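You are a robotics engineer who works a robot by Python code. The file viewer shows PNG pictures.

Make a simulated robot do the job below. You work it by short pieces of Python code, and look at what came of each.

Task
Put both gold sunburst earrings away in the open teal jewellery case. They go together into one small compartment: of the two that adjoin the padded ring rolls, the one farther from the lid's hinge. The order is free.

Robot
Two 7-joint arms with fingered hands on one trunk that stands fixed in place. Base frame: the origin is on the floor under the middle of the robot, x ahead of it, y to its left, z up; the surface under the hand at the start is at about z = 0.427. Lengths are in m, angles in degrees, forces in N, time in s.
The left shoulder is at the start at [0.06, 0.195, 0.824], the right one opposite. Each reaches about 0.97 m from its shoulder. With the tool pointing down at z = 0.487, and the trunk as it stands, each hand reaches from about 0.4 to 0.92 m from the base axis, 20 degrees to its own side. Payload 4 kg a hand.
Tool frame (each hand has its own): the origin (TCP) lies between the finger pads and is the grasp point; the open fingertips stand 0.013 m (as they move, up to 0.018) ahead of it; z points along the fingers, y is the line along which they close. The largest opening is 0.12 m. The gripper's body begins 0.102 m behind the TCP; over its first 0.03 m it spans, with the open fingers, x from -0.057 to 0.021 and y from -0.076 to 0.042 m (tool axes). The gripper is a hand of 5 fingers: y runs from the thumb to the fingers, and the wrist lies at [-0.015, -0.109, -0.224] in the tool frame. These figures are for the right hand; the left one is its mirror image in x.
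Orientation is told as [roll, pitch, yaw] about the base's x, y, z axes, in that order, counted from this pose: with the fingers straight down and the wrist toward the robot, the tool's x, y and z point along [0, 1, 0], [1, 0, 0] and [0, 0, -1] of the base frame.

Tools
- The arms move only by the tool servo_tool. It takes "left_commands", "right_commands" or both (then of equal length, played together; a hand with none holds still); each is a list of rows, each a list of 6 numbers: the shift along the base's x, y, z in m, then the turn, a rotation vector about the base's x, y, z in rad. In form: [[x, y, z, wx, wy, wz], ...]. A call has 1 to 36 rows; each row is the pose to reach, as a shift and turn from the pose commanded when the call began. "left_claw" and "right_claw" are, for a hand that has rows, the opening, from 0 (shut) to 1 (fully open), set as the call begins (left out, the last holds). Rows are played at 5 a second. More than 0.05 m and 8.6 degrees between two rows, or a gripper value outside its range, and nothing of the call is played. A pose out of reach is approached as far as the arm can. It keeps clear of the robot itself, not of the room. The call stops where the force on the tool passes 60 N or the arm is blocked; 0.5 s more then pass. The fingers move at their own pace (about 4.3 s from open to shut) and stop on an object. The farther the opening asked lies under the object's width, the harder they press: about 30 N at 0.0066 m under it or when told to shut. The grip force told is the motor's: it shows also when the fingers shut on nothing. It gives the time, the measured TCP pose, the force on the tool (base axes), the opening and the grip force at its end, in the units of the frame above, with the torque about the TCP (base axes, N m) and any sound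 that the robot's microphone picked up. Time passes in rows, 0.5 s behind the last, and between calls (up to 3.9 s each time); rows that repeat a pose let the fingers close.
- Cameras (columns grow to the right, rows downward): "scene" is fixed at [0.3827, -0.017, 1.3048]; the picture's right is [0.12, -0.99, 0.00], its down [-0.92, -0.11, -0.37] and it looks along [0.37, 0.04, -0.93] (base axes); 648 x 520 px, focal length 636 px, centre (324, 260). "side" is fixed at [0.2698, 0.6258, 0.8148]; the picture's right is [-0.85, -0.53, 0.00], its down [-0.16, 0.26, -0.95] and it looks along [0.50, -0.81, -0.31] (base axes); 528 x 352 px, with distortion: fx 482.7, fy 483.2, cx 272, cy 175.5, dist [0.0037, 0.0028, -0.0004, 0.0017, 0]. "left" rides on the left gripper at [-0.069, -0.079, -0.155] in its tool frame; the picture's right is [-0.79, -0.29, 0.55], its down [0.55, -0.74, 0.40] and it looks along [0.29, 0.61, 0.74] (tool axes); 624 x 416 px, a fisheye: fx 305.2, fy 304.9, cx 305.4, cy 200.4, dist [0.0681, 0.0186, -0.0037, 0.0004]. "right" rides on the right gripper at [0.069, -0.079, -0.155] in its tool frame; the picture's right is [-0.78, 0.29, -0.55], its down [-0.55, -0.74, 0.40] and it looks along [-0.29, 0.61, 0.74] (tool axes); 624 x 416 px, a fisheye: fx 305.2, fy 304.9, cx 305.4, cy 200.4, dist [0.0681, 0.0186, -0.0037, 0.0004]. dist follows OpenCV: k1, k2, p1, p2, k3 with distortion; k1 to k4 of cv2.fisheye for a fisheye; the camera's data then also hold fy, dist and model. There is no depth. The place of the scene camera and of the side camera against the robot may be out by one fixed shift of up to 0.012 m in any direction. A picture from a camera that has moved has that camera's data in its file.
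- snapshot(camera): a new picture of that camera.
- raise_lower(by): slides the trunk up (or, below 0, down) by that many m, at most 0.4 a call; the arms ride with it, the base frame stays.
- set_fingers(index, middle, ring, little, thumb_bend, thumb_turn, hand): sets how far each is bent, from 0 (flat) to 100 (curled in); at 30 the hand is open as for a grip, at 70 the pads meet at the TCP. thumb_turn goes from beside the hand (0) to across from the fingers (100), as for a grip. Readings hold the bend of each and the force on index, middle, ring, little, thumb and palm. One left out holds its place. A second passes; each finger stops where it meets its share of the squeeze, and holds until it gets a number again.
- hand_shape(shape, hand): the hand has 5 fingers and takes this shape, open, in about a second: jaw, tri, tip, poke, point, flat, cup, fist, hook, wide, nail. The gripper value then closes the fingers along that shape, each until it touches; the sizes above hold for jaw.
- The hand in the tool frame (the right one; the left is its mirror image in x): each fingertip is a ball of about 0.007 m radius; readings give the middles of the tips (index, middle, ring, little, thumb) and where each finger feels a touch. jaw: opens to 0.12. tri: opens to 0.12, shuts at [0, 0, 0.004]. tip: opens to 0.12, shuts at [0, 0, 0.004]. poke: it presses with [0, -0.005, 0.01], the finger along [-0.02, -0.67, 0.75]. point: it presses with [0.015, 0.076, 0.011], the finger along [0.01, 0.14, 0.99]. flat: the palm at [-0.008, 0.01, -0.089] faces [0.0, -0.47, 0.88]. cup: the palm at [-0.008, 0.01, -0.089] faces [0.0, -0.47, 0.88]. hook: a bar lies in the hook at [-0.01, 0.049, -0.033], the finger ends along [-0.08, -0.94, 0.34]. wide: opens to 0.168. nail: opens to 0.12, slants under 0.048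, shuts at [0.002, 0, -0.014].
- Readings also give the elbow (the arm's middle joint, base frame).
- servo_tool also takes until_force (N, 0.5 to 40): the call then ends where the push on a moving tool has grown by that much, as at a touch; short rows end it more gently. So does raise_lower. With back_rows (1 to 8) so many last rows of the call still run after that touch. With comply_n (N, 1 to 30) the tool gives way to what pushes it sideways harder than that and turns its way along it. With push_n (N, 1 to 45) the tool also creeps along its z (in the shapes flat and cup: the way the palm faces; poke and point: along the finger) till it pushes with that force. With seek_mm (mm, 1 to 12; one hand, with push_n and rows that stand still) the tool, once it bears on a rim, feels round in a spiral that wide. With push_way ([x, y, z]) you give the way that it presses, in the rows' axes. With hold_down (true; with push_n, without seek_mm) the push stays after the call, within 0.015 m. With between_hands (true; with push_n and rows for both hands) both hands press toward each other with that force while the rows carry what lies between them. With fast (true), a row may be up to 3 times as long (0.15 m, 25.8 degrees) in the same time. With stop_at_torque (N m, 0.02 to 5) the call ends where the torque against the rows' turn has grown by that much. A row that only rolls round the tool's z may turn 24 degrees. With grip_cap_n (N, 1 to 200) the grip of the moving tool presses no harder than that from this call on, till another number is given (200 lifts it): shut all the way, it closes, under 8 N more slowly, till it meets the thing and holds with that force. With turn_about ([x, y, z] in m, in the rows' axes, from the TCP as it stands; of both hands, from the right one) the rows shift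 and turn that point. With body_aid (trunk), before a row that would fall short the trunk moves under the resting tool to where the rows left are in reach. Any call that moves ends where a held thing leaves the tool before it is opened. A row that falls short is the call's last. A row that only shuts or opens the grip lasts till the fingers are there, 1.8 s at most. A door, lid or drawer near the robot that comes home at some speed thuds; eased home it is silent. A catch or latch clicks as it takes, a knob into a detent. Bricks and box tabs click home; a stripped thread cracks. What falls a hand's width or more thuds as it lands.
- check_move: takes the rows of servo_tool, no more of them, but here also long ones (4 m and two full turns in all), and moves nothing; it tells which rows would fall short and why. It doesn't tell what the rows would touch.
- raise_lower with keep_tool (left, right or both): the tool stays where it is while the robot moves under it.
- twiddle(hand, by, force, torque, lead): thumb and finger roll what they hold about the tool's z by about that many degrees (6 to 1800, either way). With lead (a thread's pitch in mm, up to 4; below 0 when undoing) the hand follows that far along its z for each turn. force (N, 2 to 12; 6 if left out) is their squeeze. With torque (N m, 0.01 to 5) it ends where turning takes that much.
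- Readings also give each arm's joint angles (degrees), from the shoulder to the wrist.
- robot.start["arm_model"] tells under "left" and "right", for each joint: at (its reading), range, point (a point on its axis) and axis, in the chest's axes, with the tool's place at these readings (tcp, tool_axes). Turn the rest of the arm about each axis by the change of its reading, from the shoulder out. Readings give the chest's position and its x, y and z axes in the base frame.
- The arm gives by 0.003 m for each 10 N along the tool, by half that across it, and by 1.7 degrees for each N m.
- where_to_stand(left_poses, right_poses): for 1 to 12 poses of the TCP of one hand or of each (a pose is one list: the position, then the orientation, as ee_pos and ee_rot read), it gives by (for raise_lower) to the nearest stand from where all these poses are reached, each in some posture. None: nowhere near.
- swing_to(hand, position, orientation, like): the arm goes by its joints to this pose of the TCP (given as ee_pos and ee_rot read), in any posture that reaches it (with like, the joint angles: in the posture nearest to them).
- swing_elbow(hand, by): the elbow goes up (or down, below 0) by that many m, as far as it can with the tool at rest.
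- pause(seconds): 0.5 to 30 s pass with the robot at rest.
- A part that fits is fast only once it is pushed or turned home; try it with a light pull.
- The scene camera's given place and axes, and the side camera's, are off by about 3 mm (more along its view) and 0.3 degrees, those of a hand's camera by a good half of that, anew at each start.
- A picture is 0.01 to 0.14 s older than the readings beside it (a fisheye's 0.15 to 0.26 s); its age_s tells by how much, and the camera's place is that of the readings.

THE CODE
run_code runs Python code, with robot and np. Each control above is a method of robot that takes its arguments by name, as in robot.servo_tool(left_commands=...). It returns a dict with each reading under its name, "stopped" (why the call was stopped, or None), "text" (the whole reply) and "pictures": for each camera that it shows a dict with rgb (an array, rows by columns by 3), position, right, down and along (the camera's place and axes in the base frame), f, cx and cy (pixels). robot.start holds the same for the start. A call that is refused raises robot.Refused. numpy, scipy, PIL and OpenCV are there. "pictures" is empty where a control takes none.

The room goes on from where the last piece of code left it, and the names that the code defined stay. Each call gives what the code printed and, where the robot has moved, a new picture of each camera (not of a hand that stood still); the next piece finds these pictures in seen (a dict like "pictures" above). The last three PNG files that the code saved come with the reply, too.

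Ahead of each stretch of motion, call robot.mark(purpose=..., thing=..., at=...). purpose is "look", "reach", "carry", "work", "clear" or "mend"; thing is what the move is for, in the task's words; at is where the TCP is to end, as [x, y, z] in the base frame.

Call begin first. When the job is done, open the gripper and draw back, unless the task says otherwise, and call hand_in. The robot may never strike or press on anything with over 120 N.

Request:
begin()

```text
The code runs in /workdir/runs/start0.
time_s: 0.0
left_ee_pos: [0.6243, 0.2605, 0.7502]
left_ee_rot: [0.0, -0.1, 0.0]
left_contact_force: [-1.0, 0.3, -1.0]
left_wrist_torque: [0.01, 0.03, 0.0]
left_grip_width: 0.1198
left_gripper_force: 0.1
left_shape: jaw
left_bend: [30.0, 30.0, 30.0, 30.0, 30.0, 97.0]
left_finger forces: [0.1, 0.0, 0.1, 0.0, 0.0, 0.1]
left_fingertips: [[-0.0059, 0.0672, 0.0044], [0.011, 0.0669, 0.0051], [0.0282, 0.0682, 0.0], [0.0429, 0.0698, -0.0182], [0.0002, -0.067, 0.0017]]
left_joint angles: [-41.1, 23.3, -44.3, 108.7, -9.3, 17.0, 5.9]
left_elbow: [0.2021, 0.2195, 1.15]
right_ee_pos: [0.6346, -0.238, 0.722]
right_ee_rot: [0.0, -0.1, 0.1]
right_contact_force: [0.0, -0.1, 0.2]
right_wrist_torque: [0.0, 0.03, -0.04]
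right_grip_width: 0.1195
right_gripper_force: 0.2
right_shape: jaw
right_bend: [30.0, 30.0, 30.0, 30.0, 30.0, 97.0]
right_finger forces: [0.1, 0.0, 0.0, 0.1, 0.0, 0.0]
right_fingertips: [[0.0057, 0.0675, 0.0047], [-0.0115, 0.0667, 0.0051], [-0.0282, 0.0676, -0.0003], [-0.0433, 0.0693, -0.0172], [-0.0004, -0.067, 0.0025]]
right_joint angles: [-39.9, 27.2, -42.0, 109.5, -11.0, 13.1, 10.4]
right_elbow: [0.2187, -0.2023, 1.1407]
trunk travel left (down, up): [-0.246, 0.344]
chest position: [0.0038, 0.0007, 0.8233]
chest axes: [[1.0, 0.0, -0.002], [0.0, 1.0, -0.0001], [0.002, 0.0001, 1.0]]
at 0 s; pictures: scene, right, left, side
```

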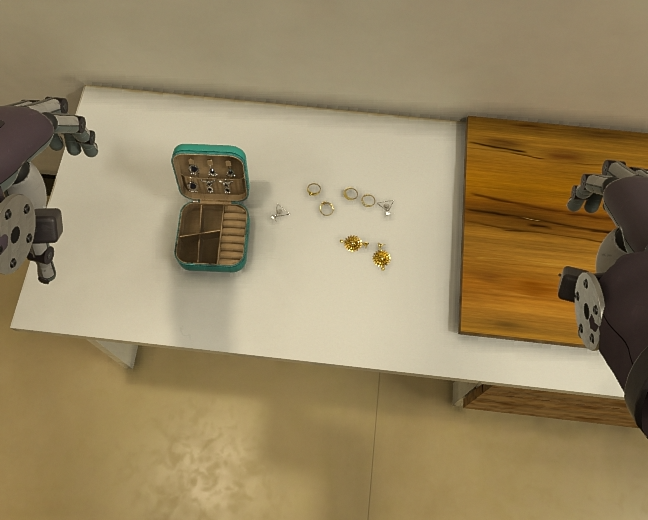

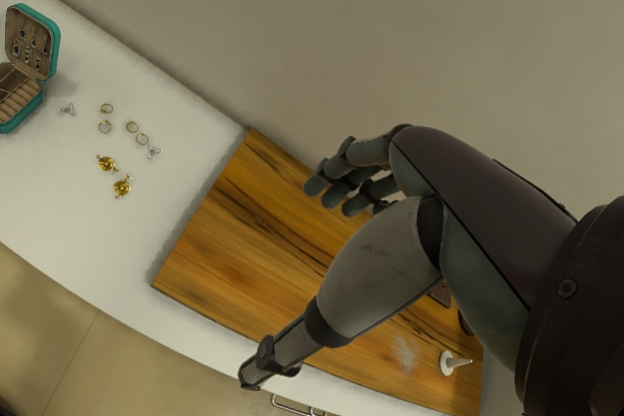

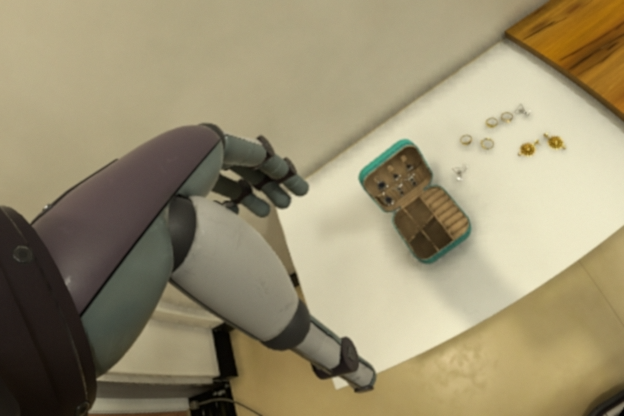

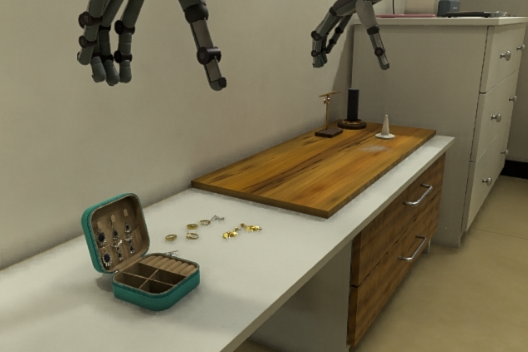

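```python
import numpy as np, cv2
from PIL import Image
P=robot.start['pictures']
for k,v in P.items():
    print(k,{a:(b if a!='rgb' else b.shape) for a,b in v.items()})
def crop(p,box,s,name):
    im=Image.fromarray(p['rgb']).crop(box)
    im=im.resize((im.width*s,im.height*s),Image.BICUBIC); im.save(name)
crop(P['scene'],(160,135,280,285),7,'a.png')
crop(P['scene'],(295,170,415,285),8,'b.png')
crop(P['side'],(70,180,280,320),5,'c.png')
print(robot.start.keys())
print(robot.start['arm_model'])
```

```text
scene {'position': array([ 0.3827, -0.017 ,  1.3048]), 'right': array([ 0.1169, -0.9931,  0.    ]), 'down': array([-0.9228, -0.1087, -0.3697]), 'along': array([ 0.3671,  0.0432, -0.9292]), 'f': 636.5, 'cx': 324.0, 'cy': 260.0, 'age_s': 0.113, 'rgb': (520, 648, 3)}
right {'position': array([ 0.5564, -0.1702,  0.8797]), 'right': array([ 0.292 , -0.7841,  0.5477]), 'down': array([-0.7345, -0.5506, -0.3966]), 'along': array([ 0.6126, -0.2865, -0.7367]), 'f': 305.2, 'cx': 305.4, 'cy': 200.4, 'fy': 304.9, 'dist': array([ 0.0681,  0.0186, -0.0037,  0.0004]), 'model': 'fisheye', 'age_s': 0.209, 'rgb': (416, 624, 3)}
left {'position': array([0.5461, 0.1921, 0.9033]), 'right': array([-0.2907, -0.7846, -0.5477]), 'down': array([-0.7346,  0.5498, -0.3977]), 'along': array([ 0.6131,  0.2867, -0.7362]), 'f': 305.2, 'cx': 305.4, 'cy': 200.4, 'fy': 304.9, 'dist': array([ 0.0681,  0.0186, -0.0037,  0.0004]), 'model': 'fisheye', 'age_s': 0.23, 'rgb': (416, 624, 3)}
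side {'position': array([0.2698, 0.6258, 0.8148]), 'right': array([-0.8496, -0.5274,  0.    ]), 'down': array([-0.1643,  0.2646, -0.9503]), 'along': array([ 0.5012, -0.8073, -0.3115]), 'f': 482.7, 'cx': 272.0, 'cy': 175.5, 'fy': 483.2, 'dist': array([ 0.0037,  0.0028, -0.0004,  0.0017,  0.    ]), 'model': 'radial', 'age_s': 0.113, 'rgb': (352, 528, 3)}
dict_keys(['stopped', 'text', 'time_s', 'left_ee_pos', 'left_ee_rot', 'left_contact_force', 'left_wrist_torque', 'left_grip_width', 'left_gripper_force', 'left_shape', 'left_bend', 'left_finger forces', 'left_fingertips', 'left_joint angles', 'left_elbow', 'right_ee_pos', 'right_ee_rot', 'right_contact_force', 'right_wrist_torque', 'right_grip_width', 'right_gripper_force', 'right_shape', 'right_bend', 'right_finger forces', 'right_fingertips', 'right_joint angles', 'right_elbow', 'trunk travel left (down, up)', 'chest position', 'chest axes', 'pictures', 'arm_model'])
{'left': {'at': [-41.15, 23.31, -44.35, 108.68, -9.34, 17.03, 5.94], 'range': [[-129.0, 129.0], [-84.0, 118.0], [-147.0, 147.0], [2.0, 147.0], [-164.0, 164.0], [-115.0, 115.0], [-172.0, 172.0]], 'point': [[0.0587, 0.1376, -0.1557], [0.0584, 0.1946, 0.0004], [0.0896, 0.202, 0.1011], [0.1986, 0.219, 0.3249], [0.3124, 0.218, 0.289], [0.5126, 0.2751, 0.1522], [0.5549, 0.2751, 0.0964]], 'axis': [[-0.0019, 0.3428, 0.9394], [0.6585, 0.7074, -0.2569], [-0.2961, -0.0703, -0.9526], [-0.0127, 0.9975, -0.0696], [-0.81, 0.0306, 0.5857], [0.0826, 0.9946, 0.0624], [-0.6044, 0.0003, 0.7967]], 'slides': [False, False, False, False, False, False, False], 'tcp': [0.6219, 0.2601, -0.0712], 'tool_axes': [[0.0002, 1.0, -0.0002], [1.0, -0.0002, 0.0032], [0.0032, -0.0002, -1.0]]}, 'right': {'at': [-39.91, 27.25, -41.99, 109.54, -11.03, 13.08, 10.35], 'range': [[-129.0, 129.0], [-84.0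, 118.0], [-147.0, 147.0], [2.0, 147.0], [-164.0, 164.0], [-115.0, 115.0], [-172.0, 172.0]], 'point': [[0.0587, -0.1377, -0.1557], [0.0584, -0.1947, 0.0004], [0.0953, -0.1978, 0.0994], [0.2167, -0.2037, 0.3172], [0.3276, -0.1997, 0.2735], [0.5212, -0.2537, 0.1262], [0.5635, -0.2537, 0.0705]], 'axis': [[0.0019, 0.343, -0.9394], [-0.6421, 0.7205, 0.2618], [0.3493, -0.029, 0.9366], [-0.0207, 0.999, 0.0386], [0.7661, 0.0407, -0.6415], [-0.1432, 0.9837, -0.1087], [0.6043, 0.0, -0.7967]], 'slides': [False, False, False, False, False, False, False], 'tcp': [0.6305, -0.2387, -0.0971], 'tool_axes': [[-0.0001, 1.0, -0.0001], [1.0, 0.0001, 0.0032], [0.0032, -0.0001, -1.0]]}}
at 0 s; pictures: a.png, b.png, c.png
```

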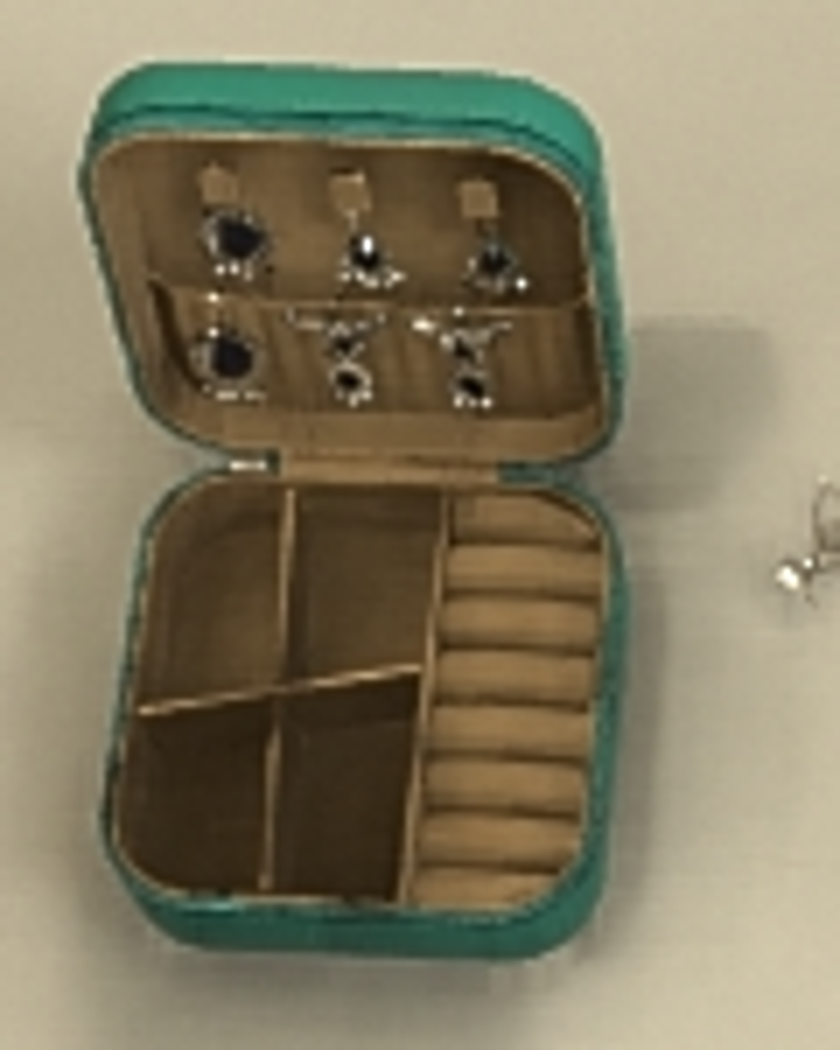

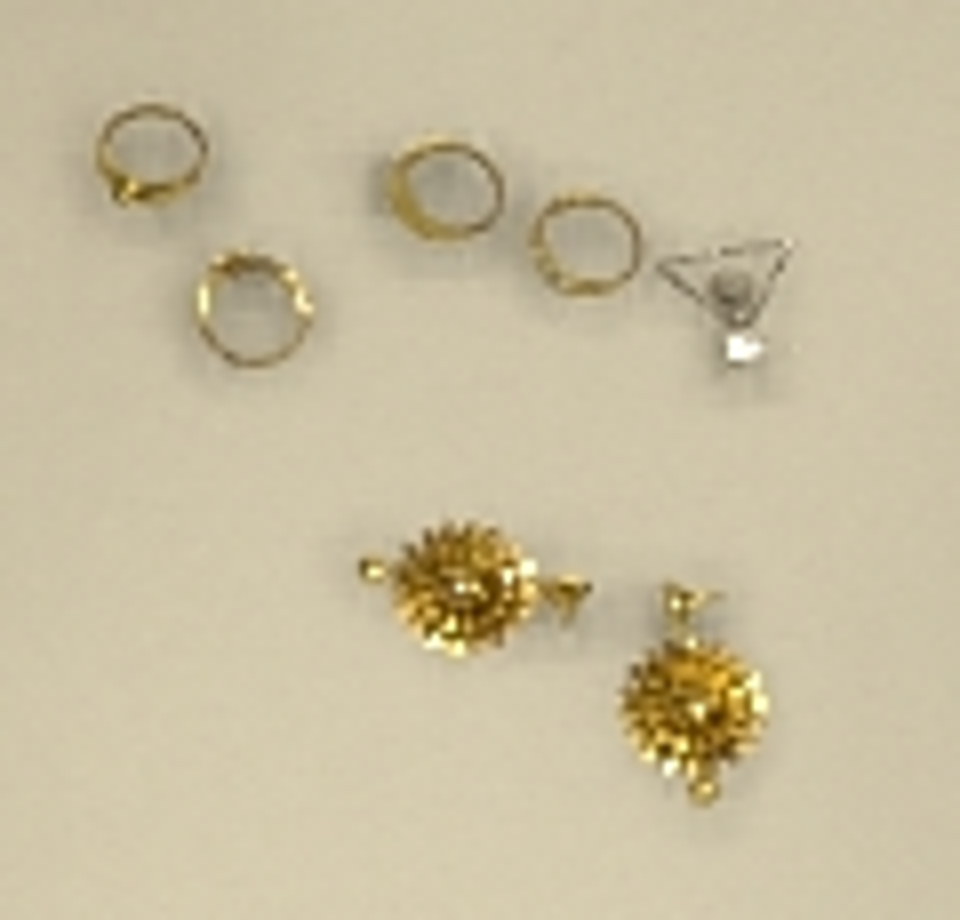

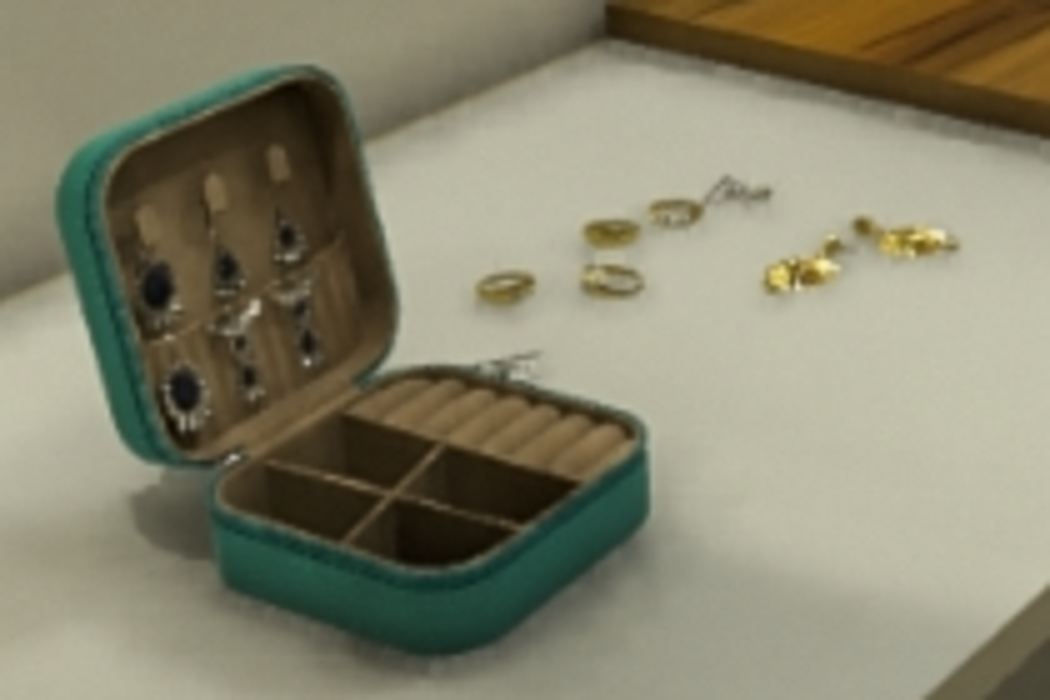

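```python
def ray(p,u,v):
    fx=p['f']; fy=p.get('fy',fx)
    K=np.array([[fx,0,p['cx']],[0,fy,p['cy']],[0,0,1.]])
    pt=np.array([[[u,v]]],float)
    m=p.get('model')
    if m=='fisheye': x,y=cv2.fisheye.undistortPoints(pt,K,np.array(p['dist'],float))[0,0]
    elif m=='radial': x,y=cv2.undistortPoints(pt,K,np.array(p['dist'],float))[0,0]
    else: x,y=(u-p['cx'])/fx,(v-p['cy'])/fy
    d=x*np.array(p['right'])+y*np.array(p['down'])+np.array(p['along'])
    return np.array(p['position'],float),d/np.linalg.norm(d)
def proj(p,X):
    X=np.atleast_2d(np.array(X,float))-np.array(p['position'])
    c=np.stack([X@p['right'],X@p['down'],X@p['along']],1)
    fx=p['f']; fy=p.get('fy',fx)
    K=np.array([[fx,0,p['cx']],[0,fy,p['cy']],[0,0,1.]])
    m=p.get('model')
    if m=='fisheye': return cv2.fisheye.projectPoints(c[None],np.zeros(3),np.zeros(3),K,np.array(p['dist'],float))[0][0]
    d=np.array(p['dist'],float) if m=='radial' else np.zeros(5)
    return cv2.projectPoints(c,np.zeros(3),np.zeros(3),K,d)[0][:,0]
def onz(p,u,v,z):
    o,d=ray(p,u,v); return o+d*(z-o[2])/d[2]
def tri(obs):
    A=np.zeros((3,3));b=np.zeros(3);R=[]
    for p,u,v in obs:
        o,d=ray(p,u,v);M=np.eye(3)-np.outer(d,d);A+=M;b+=M@o;R.append((o,M))
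    X=np.linalg.solve(A,b)
    return X,[round(float(np.linalg.norm(M@(X-o))),4) for o,M in R]
np.set_printoptions(precision=4,suppress=True)
crop(P['right'],(50,90,180,210),8,'a.png')
crop(P['left'],(445,90,585,200),7,'b.png')
crop(P['left'],(350,130,490,275),7,'c.png')
```

```text
at 0 s; pictures: a.png, b.png, c.png
```

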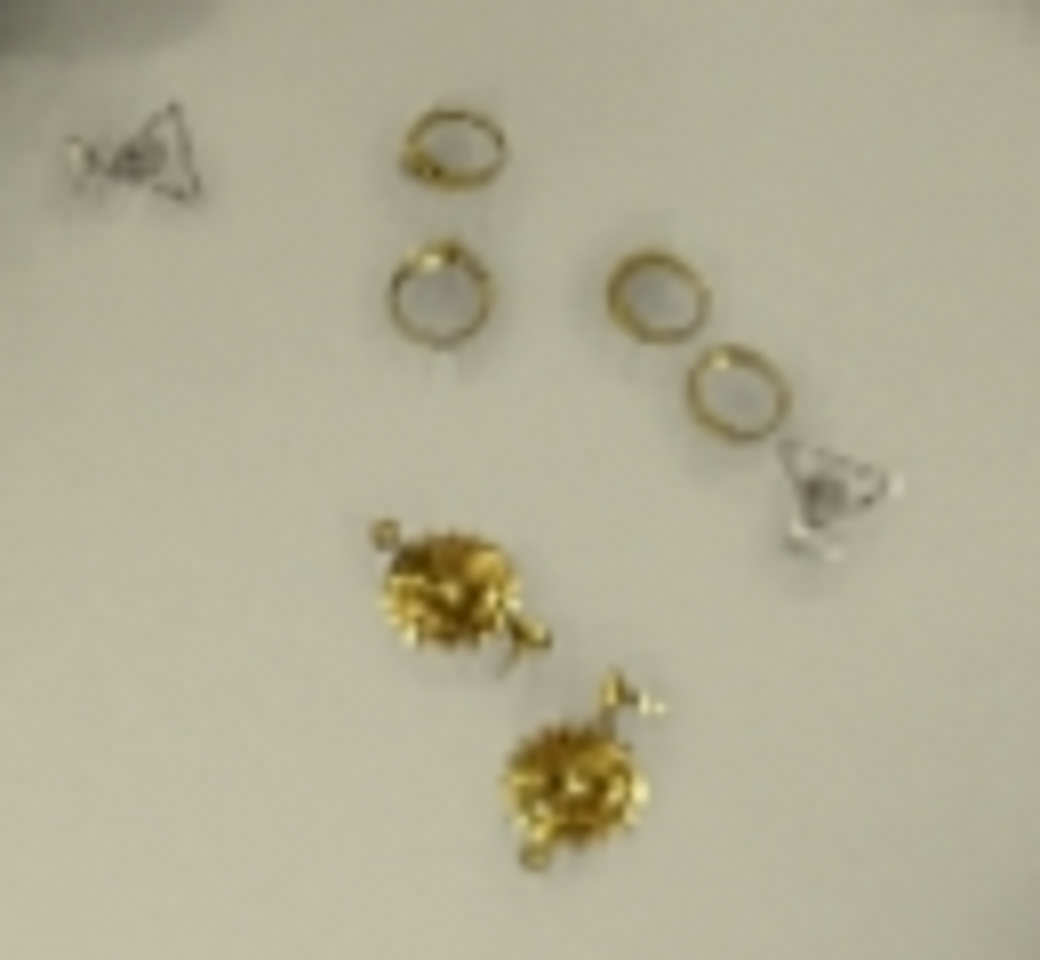

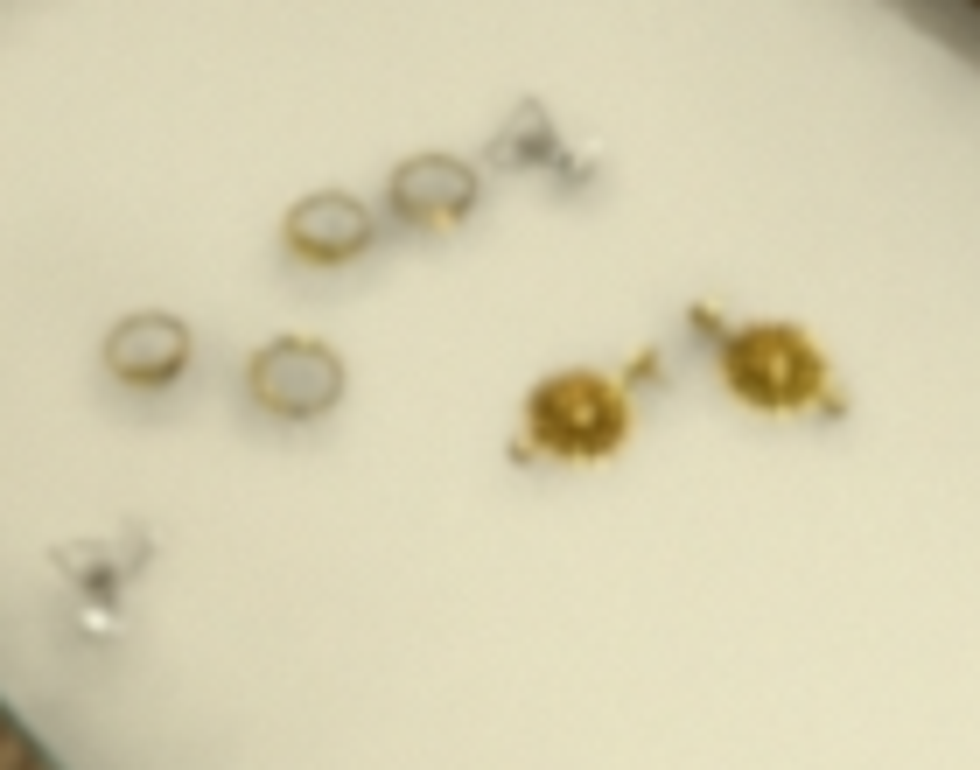

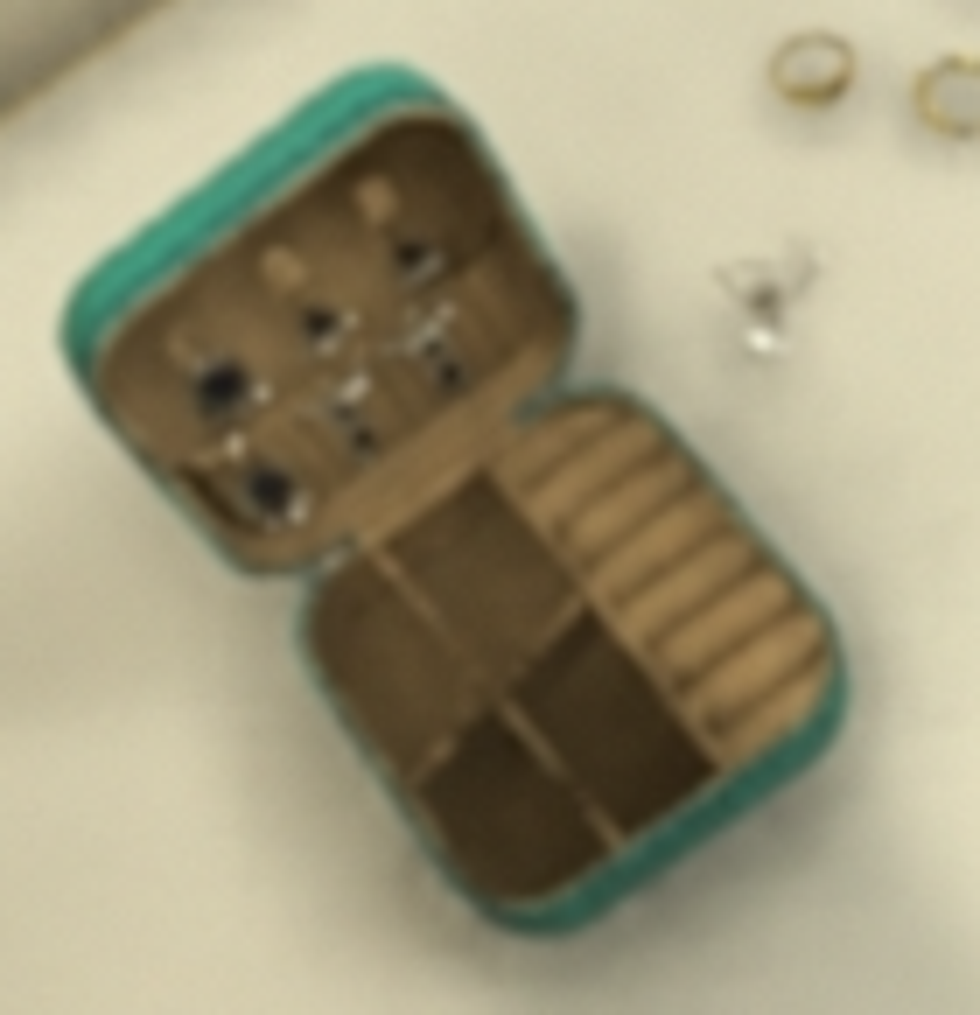

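```python
def C(cam,x0,y0,s,P_=None):
    return lambda X,Y:((P_ or P)[cam],x0+X/s-0.5,y0+Y/s-0.5)
sb=C('scene',295,170,8); sa=C('scene',160,135,7); sd=C('side',70,180,5)
r=C('right',50,90,8); lb=C('left',445,90,7); lc=C('left',350,130,7)
pts={
'A':[sb(463,589),sd(802,272),r(451,591),lb(578,416)],
'A bead':[sb(373,569),None,r(385,534),lb(519,452)],
'A stud':[sb(568,592),sd(833,245),r(530,634),lb(641,364)],
'B':[sb(693,708),sd(914,240),r(575,787),lb(775,367)],
'B bead':[sb(703,789),sd(953,245),r(536,856),lb(835,405)],
'B stud':[sb(678,601),sd(864,226),r(614,692),lb(704,316)],
'ring1':[sb(153,152),sd(506,287),r(456,148),lb(148,348)],
'ring2':[sb(254,309),sd(612,281),r(441,295),lb(297,376)],
'ring3':[sb(447,190),sd(612,233),r(658,297),lb(328,227)],
'ring4':[sb(586,245),sd(676,212),r(738,393),lb(434,189)],
'cross':[sa(281,689),sd(391,494),None,lc(497,692)],
'div_r':[sa(428,666),sd(442,446),None,lc(588,594)],
'near_r':[sa(405,903),sd(585,484),None,lc(725,768)],
'near_m':[sa(265,893),sd(524,528),None,lc(622,845)],
'far_m':[sa(291,489),sd(266,461),None,lc(375,545)],
'far_r':[sa(448,492),sd(342,414),None,lc(488,466)],
}
for k,o in pts.items():
    al=[x for x in o if x]
    print(k,'all',*tri(al))
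    if o[2] and o[3]: print('    hands',*tri(o[2:]))
    if o[0] and o[1]: print('    fixed',*tri(o[:2]))
```

```text
A all [ 0.7594 -0.016   0.4357] [0.0016, 0.0034, 0.0034, 0.0043]
    hands [ 0.7641 -0.016   0.4251] [0.0003, 0.0003]
    fixed [ 0.7568 -0.0149  0.4401] [0.0009, 0.0009]
A bead all [0.7647 0.0017 0.4262] [0.0008, 0.0009, 0.0002]
    hands [0.7651 0.0015 0.4263] [0.0005, 0.0005]
A stud all [ 0.7593 -0.035   0.4393] [0.0014, 0.0032, 0.0031, 0.0044]
    hands [ 0.764  -0.0351  0.4291] [0.0007, 0.0007]
    fixed [ 0.7569 -0.0342  0.4434] [0.0008, 0.0008]
B all [ 0.7403 -0.0601  0.4361] [0.0014, 0.0034, 0.0032, 0.0048]
    hands [ 0.745  -0.0606  0.4251] [0.0006, 0.0006]
    fixed [ 0.7378 -0.0592  0.4404] [0.0007, 0.0007]
B bead all [ 0.7243 -0.063   0.4368] [0.0013, 0.0033, 0.003, 0.0046]
    hands [ 0.7283 -0.0635  0.4264] [0.0008, 0.0008]
    fixed [ 0.7221 -0.0623  0.4409] [0.0008, 0.0008]
B stud all [ 0.7596 -0.0552  0.4394] [0.0011, 0.0032, 0.0029, 0.0045]
    hands [ 0.7642 -0.0555  0.4292] [0.0006, 0.0006]
    fixed [ 0.7574 -0.0545  0.4433] [0.0006, 0.0006]
ring1 all [0.8416 0.0516 0.4368] [0.0015, 0.0029, 0.0035, 0.0034]
    hands [0.8468 0.0522 0.4274] [0.0004, 0.0004]
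    fixed [0.8391 0.0528 0.441 ] [0.0002, 0.0002]
ring2 all [0.8106 0.0288 0.4374] [0.0013, 0.0032, 0.0035, 0.0036]
    hands [0.8153 0.0292 0.4277] [0.0005, 0.0005]
    fixed [0.8085 0.03   0.4416] [0.0007, 0.0007]
ring3 all [ 0.8402 -0.0048  0.4369] [0.0011, 0.0029, 0.0031, 0.0035]
    hands [ 0.8453 -0.0049  0.4278] [0.0005, 0.0005]
    fixed [ 0.838  -0.0037  0.4407] [0.0004, 0.0004]
ring4 all [ 0.8316 -0.0322  0.4372] [0.0011, 0.003, 0.0031, 0.0039]
    hands [ 0.8368 -0.0326  0.4277] [0.0008, 0.0008]
    fixed [ 0.8293 -0.0311  0.4411] [0.0005, 0.0005]
cross all [0.7365 0.206  0.464 ] [0.0008, 0.0008, 0.0001]
    fixed [0.7365 0.2061 0.4641] [0.0008, 0.0008]
div_r all [0.7452 0.1773 0.4631] [0.0008, 0.0008, 0.0005]
    fixed [0.7455 0.177  0.463 ] [0.0007, 0.0007]
near_r all [0.6936 0.173  0.4638] [0.0019, 0.0009, 0.0011]
    fixed [0.6933 0.1725 0.4638] [0.0014, 0.0014]
near_m all [0.6915 0.2004 0.4646] [0.001, 0.0007, 0.0004]
    fixed [0.6912 0.2006 0.4647] [0.0008, 0.0008]
far_m all [0.7821 0.212  0.4644] [0.0009, 0.0002, 0.0011]
    fixed [0.7813 0.2122 0.4644] [0.0002, 0.0002]
far_r all [0.7847 0.1799 0.4637] [0.0005, 0.0002, 0.0005]
    fixed [0.7849 0.1795 0.4636] [0.0003, 0.0003]
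at 0 s; pictures: none, as the robot has not moved
```

```python
from scipy.optimize import least_squares
from scipy.spatial.transform import Rotation as Rot
cams=['scene','side','right','left']
names=list(pts)
def adj(p,dt,dr):
    q=dict(p);R=Rot.from_rotvec(dr).as_matrix()
    q['position']=np.array(p['position'])+dt
    for a in('right','down','along'): q[a]=R@np.array(p[a])
    return q
def camset(x):
    s=x[:3];return {c:adj(P[c],x[3+6*i:6+6*i]+(s if i<2 else 0),x[6+6*i:9+6*i]) for i,c in enumerate(cams)}
def res(x):
    cs=camset(x);X=x[27:].reshape(-1,3);e=list(x[:3]/0.007)
    for i in range(4):
        k=1 if i<2 else .55
        e+=list(x[3+6*i:6+6*i]/(0.002*k))+list(x[6+6*i:9+6*i]/(np.radians(.2)*k))
    for j,n in enumerate(names):
        for i,o in enumerate(pts[n]):
            if o: e+=list((proj(cs[cams[i]],X[j])[0]-o[1:])/0.4)
        if n.startswith('ring') or 'bead' in n: e.append((X[j,2]-0.4295)/0.0015)
    return np.array(e)
x0=np.r_[np.zeros(27),np.concatenate([tri([o for o in pts[n] if o])[0] for n in names])]
S=least_squares(res,x0,x_scale=0.001)
print(S.cost,S.x[:3]);print(S.x[3:27].reshape(4,6))
W=dict(zip(names,S.x[27:].reshape(-1,3)));CS=camset(S.x)
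for n in names: print(n,W[n])
def cc(o,c): return (CS[c],o[1],o[2])
for n,o in {'tab1':[sa(217,185),sd(148,222),lc(183,345)],'tab2':[sa(350,190),sd(214,190),lc(283,267)],'tab3':[sa(479,199),sd(278,162),lc(375,197)],'gem2':[sa(366,257),sd(227,268),lc(320,325)],'gemlow':[sa(350,382),sd(249,385),lc(363,439)],'lidtop':[sa(340,138),sd(205,103),lc(250,215)]}.items():
    print(n,*tri([cc(a,c) for a,c in zip(o,['scene','side','left'])]))
for h in('left','right'):
    s=-1 if h=='left' else 1
    poses=[[0.763,-0.016,0.42,0,0,-2],[0.744,-0.06,0.42,0,0,12.5+90*s],[0.722,0.189,0.45,0,0,5+90*s],[0.722,0.189,0.52,0,0,5+90*s]]
    print(h,robot.where_to_stand(**{h+'_poses':poses})['text'])
```

```text
13.177551394124826 [ 0.0018  0.001  -0.0086]
[[ 0.0013 -0.0002 -0.0007 -0.0011 -0.0022 -0.0022]
 [-0.0012  0.0003 -0.      0.0023 -0.0014  0.0012]
 [-0.0003  0.0003 -0.0001  0.0006  0.0005 -0.0003]
 [ 0.0002 -0.0004  0.0005 -0.0014 -0.      0.0002]]
A [ 0.7628 -0.0163  0.4281]
A bead [0.764 0.001 0.429]
A stud [ 0.7628 -0.0354  0.4317]
B [ 0.7436 -0.0606  0.4283]
B bead [ 0.7274 -0.0636  0.4292]
B stud [ 0.7631 -0.0557  0.4317]
ring1 [0.8456 0.0517 0.4295]
ring2 [0.8144 0.0288 0.4299]
ring3 [ 0.8443 -0.0051  0.4294]
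ring4 [ 0.8356 -0.0326  0.4296]
cross [0.7423 0.2055 0.4525]
div_r [0.7512 0.1765 0.4514]
near_r [0.6988 0.1721 0.4523]
near_m [0.6967 0.1999 0.4531]
far_m [0.7885 0.2115 0.4528]
far_r [0.7913 0.179  0.4521]
tab1 [0.8177 0.2196 0.5248] [0.0005, 0.0006, 0.0005]
tab2 [0.8202 0.1931 0.5244] [0.0003, 0.0001, 0.0002]
tab3 [0.8215 0.1677 0.5241] [0.0002, 0.0003, 0.0004]
gem2 [0.8187 0.1934 0.4999] [0.0006, 0.0006, 0.0001]
gemlow [0.8069 0.1999 0.4672] [0.0005, 0.0009, 0.0005]
lidtop [0.8181 0.192  0.5505] [0.0019, 0.0025, 0.0012]
left by: None
right by: None
at 0 s; pictures: scene, side
```

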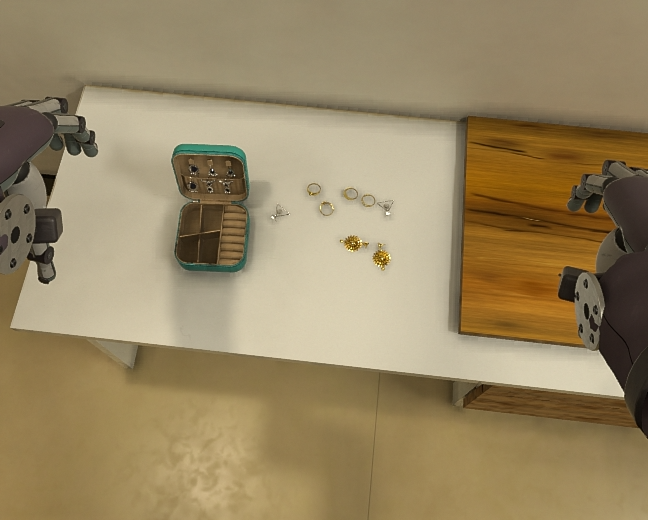

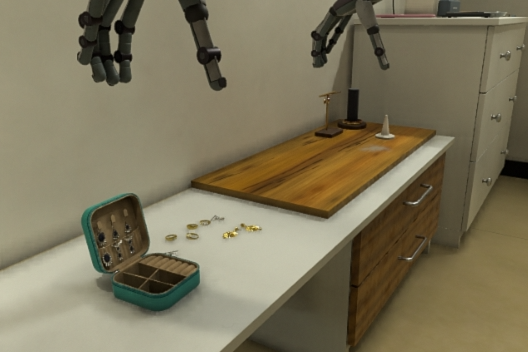

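```python
for h in('left','right'):
    s=-1 if h=='left' else 1
    for p in [[0.763,-0.016,0.43,0,0,-2],[0.744,-0.06,0.43,0,0,12.5+90*s],[0.744,-0.06,0.43,0,0,12.5+75*s],[0.744,-0.06,0.43,0,0,12.5+60*s],[0.744,-0.06,0.43,0,0,12.5+45*s],[0.722,0.189,0.45,0,0,5+90*s],[0.722,0.189,0.45,0,0,5+60*s],[0.722,0.189,0.45,0,0,5+45*s]]:
        print(h,p,robot.where_to_stand(**{h+'_poses':[p]})['text'])
```

```text
left [0.763, -0.016, 0.43, 0, 0, -2] by: -0.1
left [0.744, -0.06, 0.43, 0, 0, -77.5] by: None
left [0.744, -0.06, 0.43, 0, 0, -62.5] by: -0.1
left [0.744, -0.06, 0.43, 0, 0, -47.5] by: -0.1
left [0.744, -0.06, 0.43, 0, 0, -32.5] by: -0.1
left [0.722, 0.189, 0.45, 0, 0, -85] by: -0.1
left [0.722, 0.189, 0.45, 0, 0, -55] by: -0.1
left [0.722, 0.189, 0.45, 0, 0, -40] by: -0.1
right [0.763, -0.016, 0.43, 0, 0, -2] by: -0.1
right [0.744, -0.06, 0.43, 0, 0, 102.5] by: None
right [0.744, -0.06, 0.43, 0, 0, 87.5] by: None
right [0.744, -0.06, 0.43, 0, 0, 72.5] by: -0.1
right [0.744, -0.06, 0.43, 0, 0, 57.5] by: -0.1
right [0.722, 0.189, 0.45, 0, 0, 95] by: None
right [0.722, 0.189, 0.45, 0, 0, 65] by: None
right [0.722, 0.189, 0.45, 0, 0, 50] by: -0.1
at 0 s; pictures: scene, side
```

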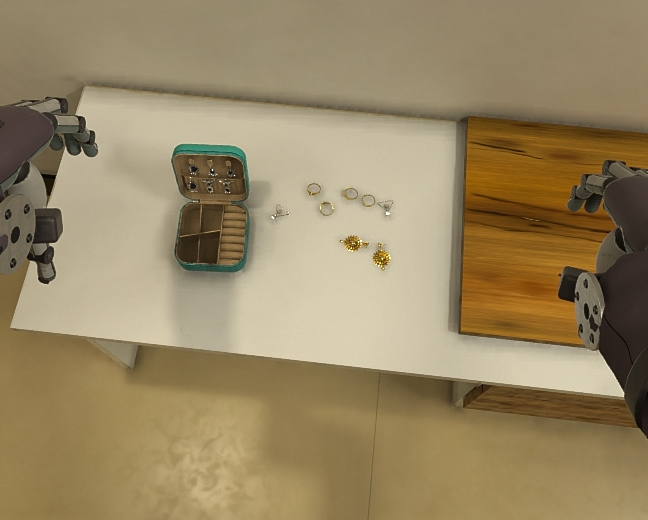

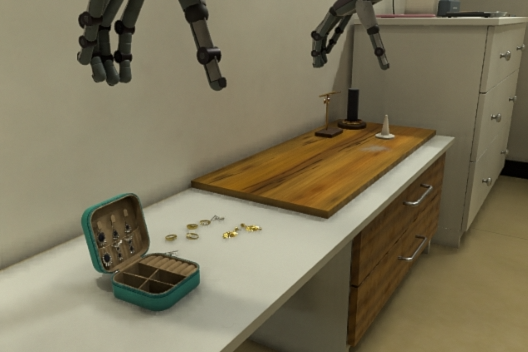

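```python
R0=np.array([[0,1,0],[1,0,0],[0,0,-1.]]).T
def Rb(rpy): return Rot.from_euler('xyz',rpy,degrees=True)
def toolR(rpy): return Rb(rpy).as_matrix()@R0
last=robot.start
def show(r):
    global last; last=r
    print('stopped:',r['stopped'],'t',r['time_s'])
    for k in ['ee_pos','ee_rot','contact_force','grip_width','gripper_force','bend','finger forces','fingertips','joint angles','elbow']:
        print(' ',k,r.get('left_'+k))
    T=np.array(r['left_fingertips'])@toolR(r['left_ee_rot']).T+np.array(r['left_ee_pos'])
    print('  tips base',T[0],T[4],'mid',(T[0]+T[4])/2)
    return r
from scipy.interpolate import PchipInterpolator
def rows_to(way,step=0.03,astep=6.5,frm=None,nmin=2):
    frm=frm or last
    p0=np.array(frm['left_ee_pos'],float);r0=np.array(frm['left_ee_rot'],float)
    K=[np.zeros(6)]+[np.r_[np.array(w[:3])-p0,(Rb(w[3:])*Rb(r0).inv()).as_rotvec()] for w in way]
    K=np.array(K);d=np.diff(K,axis=0)
    L=np.r_[0,np.cumsum(np.maximum(np.maximum(np.linalg.norm(d[:,:3],axis=1)/step,np.degrees(np.linalg.norm(d[:,3:],axis=1))/astep),1e-3))]
    f=PchipInterpolator(L,K,axis=0)
    n=max(nmin,int(np.ceil(L[-1]*1.25)))
    while True:
        t=np.arange(1,n+1)/n; s=0.35*t+0.65*(3*t**2-2*t**3)
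        rows=f(s*L[-1]);dd=np.diff(np.vstack([np.zeros(6),rows]),axis=0)
        if np.linalg.norm(dd[:,:3],axis=1).max()<0.048 and np.degrees(np.linalg.norm(dd[:,3:],axis=1)).max()<8.4: break
        n+=1
    return rows.tolist()
robot.mark(purpose='reach',thing='first gold sunburst earring',at=[0.763,-0.016,0.465])
show(robot.raise_lower(by=-0.13))
show(robot.hand_shape(shape='nail',hand='left'))
rows=rows_to([[0.70,0.07,0.545,0,0,-1],[0.763,-0.016,0.465,0,0,-2]],step=0.035)
print(len(rows),robot.check_move(left_commands=rows)['text'])
show(robot.servo_tool(left_commands=rows,left_claw=0.31))
print(last['text'])
```

```text
stopped: None t 2.1
  ee_pos [0.6245, 0.2597, 0.621]
  ee_rot [-0.1, -0.1, 0.0]
  contact_force [1.0, -0.5, -0.2]
  grip_width 0.1198
  gripper_force 0.0
  bend [30.0, 30.0, 30.0, 30.0, 30.0, 97.0]
  finger forces [0.0, 0.0, 0.0, 0.1, 0.1, 0.1]
  fingertips [[-0.0059, 0.0672, 0.0044], [0.011, 0.0669, 0.0051], [0.0282, 0.0682, 0.0], [0.0429, 0.0698, -0.0182], [0.0002, -0.067, 0.0017]]
  joint angles [-41.2, 23.2, -44.4, 108.5, -9.4, 17.3, 6.0]
  elbow [0.2008, 0.2186, 1.0163]
  tips base [0.6917 0.2538 0.6167] [0.5575 0.2599 0.6192] mid [0.6246 0.2568 0.618 ]
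stopped: None t 3.0
  ee_pos [0.6246, 0.2605, 0.6196]
  ee_rot [0.0, 0.0, 0.0]
  contact_force [-0.2, -0.3, 0.6]
  grip_width 0.1199
  gripper_force 0.0
  bend [30.0, 90.0, 91.0, 92.0, 30.0, 97.0]
  finger forces [0.0, 0.0, 0.1, 0.0, 0.0, 0.0]
  fingertips [[-0.0009, 0.0673, 0.0057], [0.0074, -0.0073, -0.0488], [0.024, -0.0109, -0.059], [0.0378, -0.0136, -0.0664], [-0.0002, -0.0675, 0.0012]]
  joint angles [-41.2, 23.3, -44.4, 108.6, -9.4, 17.2, 6.0]
  elbow [0.2017, 0.2169, 1.0207]
  tips base [0.6919 0.2596 0.6139] [0.5571 0.2603 0.6184] mid [0.6245 0.26   0.6161]
13 every row is in reach
left fingertips at the last pose, as now bent (base frame): [[0.829, -0.019, 0.461], [0.756, -0.008, 0.515], [0.752, 0.008, 0.525], [0.751, 0.022, 0.532], [0.696, -0.014, 0.465]]
stopped: None t 7.0
  ee_pos [0.7638, -0.0149, 0.4668]
  ee_rot [0.1, 0.2, -2.0]
  contact_force [-0.9, -1.0, 0.3]
  grip_width 0.0376
  gripper_force 0.0
  bend [66.0, 93.0, 95.0, 96.0, 45.0, 100.0]
  finger forces [0.0, 0.1, 0.1, 0.0, 0.0, 0.1]
  fingertips [[0.0003, 0.026, -0.0126], [0.0089, -0.0081, -0.0564], [0.0246, -0.0097, -0.0644], [0.0368, -0.0106, -0.0733], [-0.0007, -0.0269, -0.0145]]
  joint angles [-41.3, 69.8, -34.8, 71.1, -4.1, 18.8, 29.9]
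  elbow [0.3304, 0.0308, 0.8532]
  tips base [ 0.7898 -0.0155  0.4793] [ 0.7369 -0.0147  0.4814] mid [ 0.7634 -0.0151  0.4804]
time_s: 7.0
left_ee_pos: [0.7638, -0.0149, 0.4668]
left_ee_rot: [0.1, 0.2, -2.0]
left_contact_force: [-0.9, -1.0, 0.3]
left_wrist_torque: [-0.02, -0.01, -0.01]
left_grip_width: 0.0376
left_gripper_force: 0.0
left_shape: nail
left_bend: [66.0, 93.0, 95.0, 96.0, 45.0, 100.0]
left_finger forces: [0.0, 0.1, 0.1, 0.0, 0.0, 0.1]
left_fingertips: [[0.0003, 0.026, -0.0126], [0.0089, -0.0081, -0.0564], [0.0246, -0.0097, -0.0644], [0.0368, -0.0106, -0.0733], [-0.0007, -0.0269, -0.0145]]
left_joint angles: [-41.3, 69.8, -34.8, 71.1, -4.1, 18.8, 29.9]
left_elbow: [0.3304, 0.0308, 0.8532]
right_ee_pos: [0.6332, -0.239, 0.5934]
right_ee_rot: [0.0, 0.0, 0.1]
right_contact_force: [-0.7, 0.0, 0.5]
right_wrist_torque: [0.02, 0.01, -0.01]
right_grip_width: 0.1196
right_gripper_force: 0.0
right_shape: jaw
right_bend: [30.0, 30.0, 30.0, 30.0, 30.0, 97.0]
right_finger forces: [0.0, 0.0, 0.0, 0.0, 0.0, 0.0]
right_fingertips: [[0.0057, 0.0675, 0.0047], [-0.0115, 0.0667, 0.0051], [-0.0282, 0.0676, -0.0003], [-0.0433, 0.0693, -0.0172], [-0.0004, -0.067, 0.0025]]
right_joint angles: [-40.0, 27.2, -42.0, 109.5, -11.1, 13.2, 10.5]
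right_elbow: [0.2193, -0.2027, 1.0098]
left joints allow a turn about the tool's z of: [80.0, -60.0]
trunk travel left (down, up): [-0.116, 0.474]
chest position: [0.0006, -0.0005, 0.6937]
chest axes: [[1.0, 0.0, -0.0025], [0.0, 1.0, 0.0007], [0.0025, -0.0007, 1.0]]
at 7 s; pictures: scene, right, left, side
```

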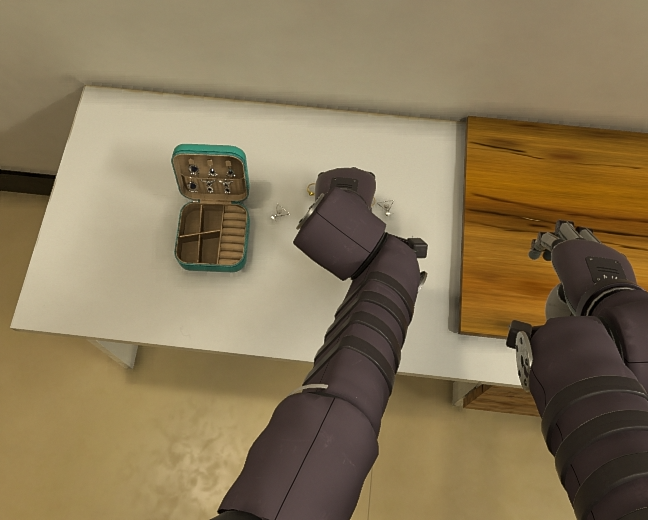

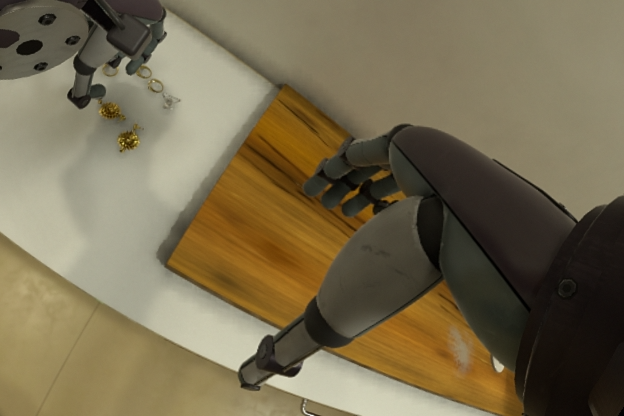

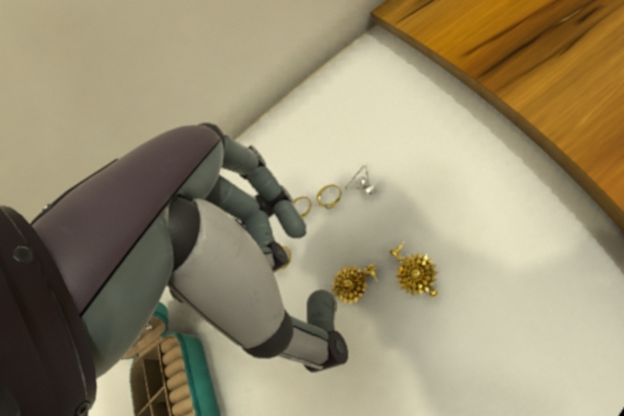

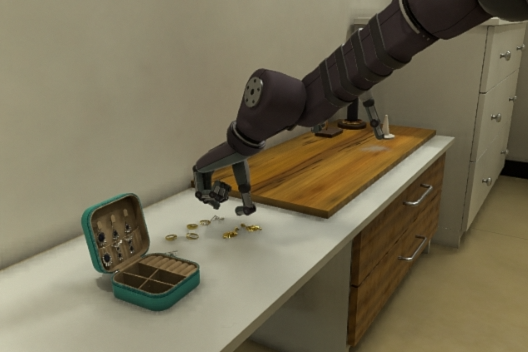

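```python
S1=dict(seen)
for c in('left','right'): print({a:b for a,b in S1[c].items() if a!='rgb'})
crop(S1['left'],(270,195,450,375),6,'a.png')
crop(S1['right'],(55,40,195,170),7,'b.png')
crop(S1['side'],(170,140,290,255),8,'c.png')
```

```text
{'position': array([ 0.6825, -0.0814,  0.6229]), 'right': array([-0.3182, -0.7734, -0.5483]), 'down': array([-0.7176,  0.5745, -0.3938]), 'along': array([ 0.6196,  0.2682, -0.7377]), 'f': 305.2, 'cx': 305.4, 'cy': 200.4, 'fy': 304.9, 'dist': array([ 0.0681,  0.0186, -0.0037,  0.0004]), 'model': 'fisheye', 'age_s': 0.215}
{'position': array([ 0.5573, -0.1696,  0.7496]), 'right': array([ 0.2924, -0.7847,  0.5467]), 'down': array([-0.735 , -0.5501, -0.3964]), 'along': array([ 0.6118, -0.2859, -0.7376]), 'f': 305.2, 'cx': 305.4, 'cy': 200.4, 'fy': 304.9, 'dist': array([ 0.0681,  0.0186, -0.0037,  0.0004]), 'model': 'fisheye', 'age_s': 0.228}
at 7 s; pictures: a.png, b.png, c.png
```

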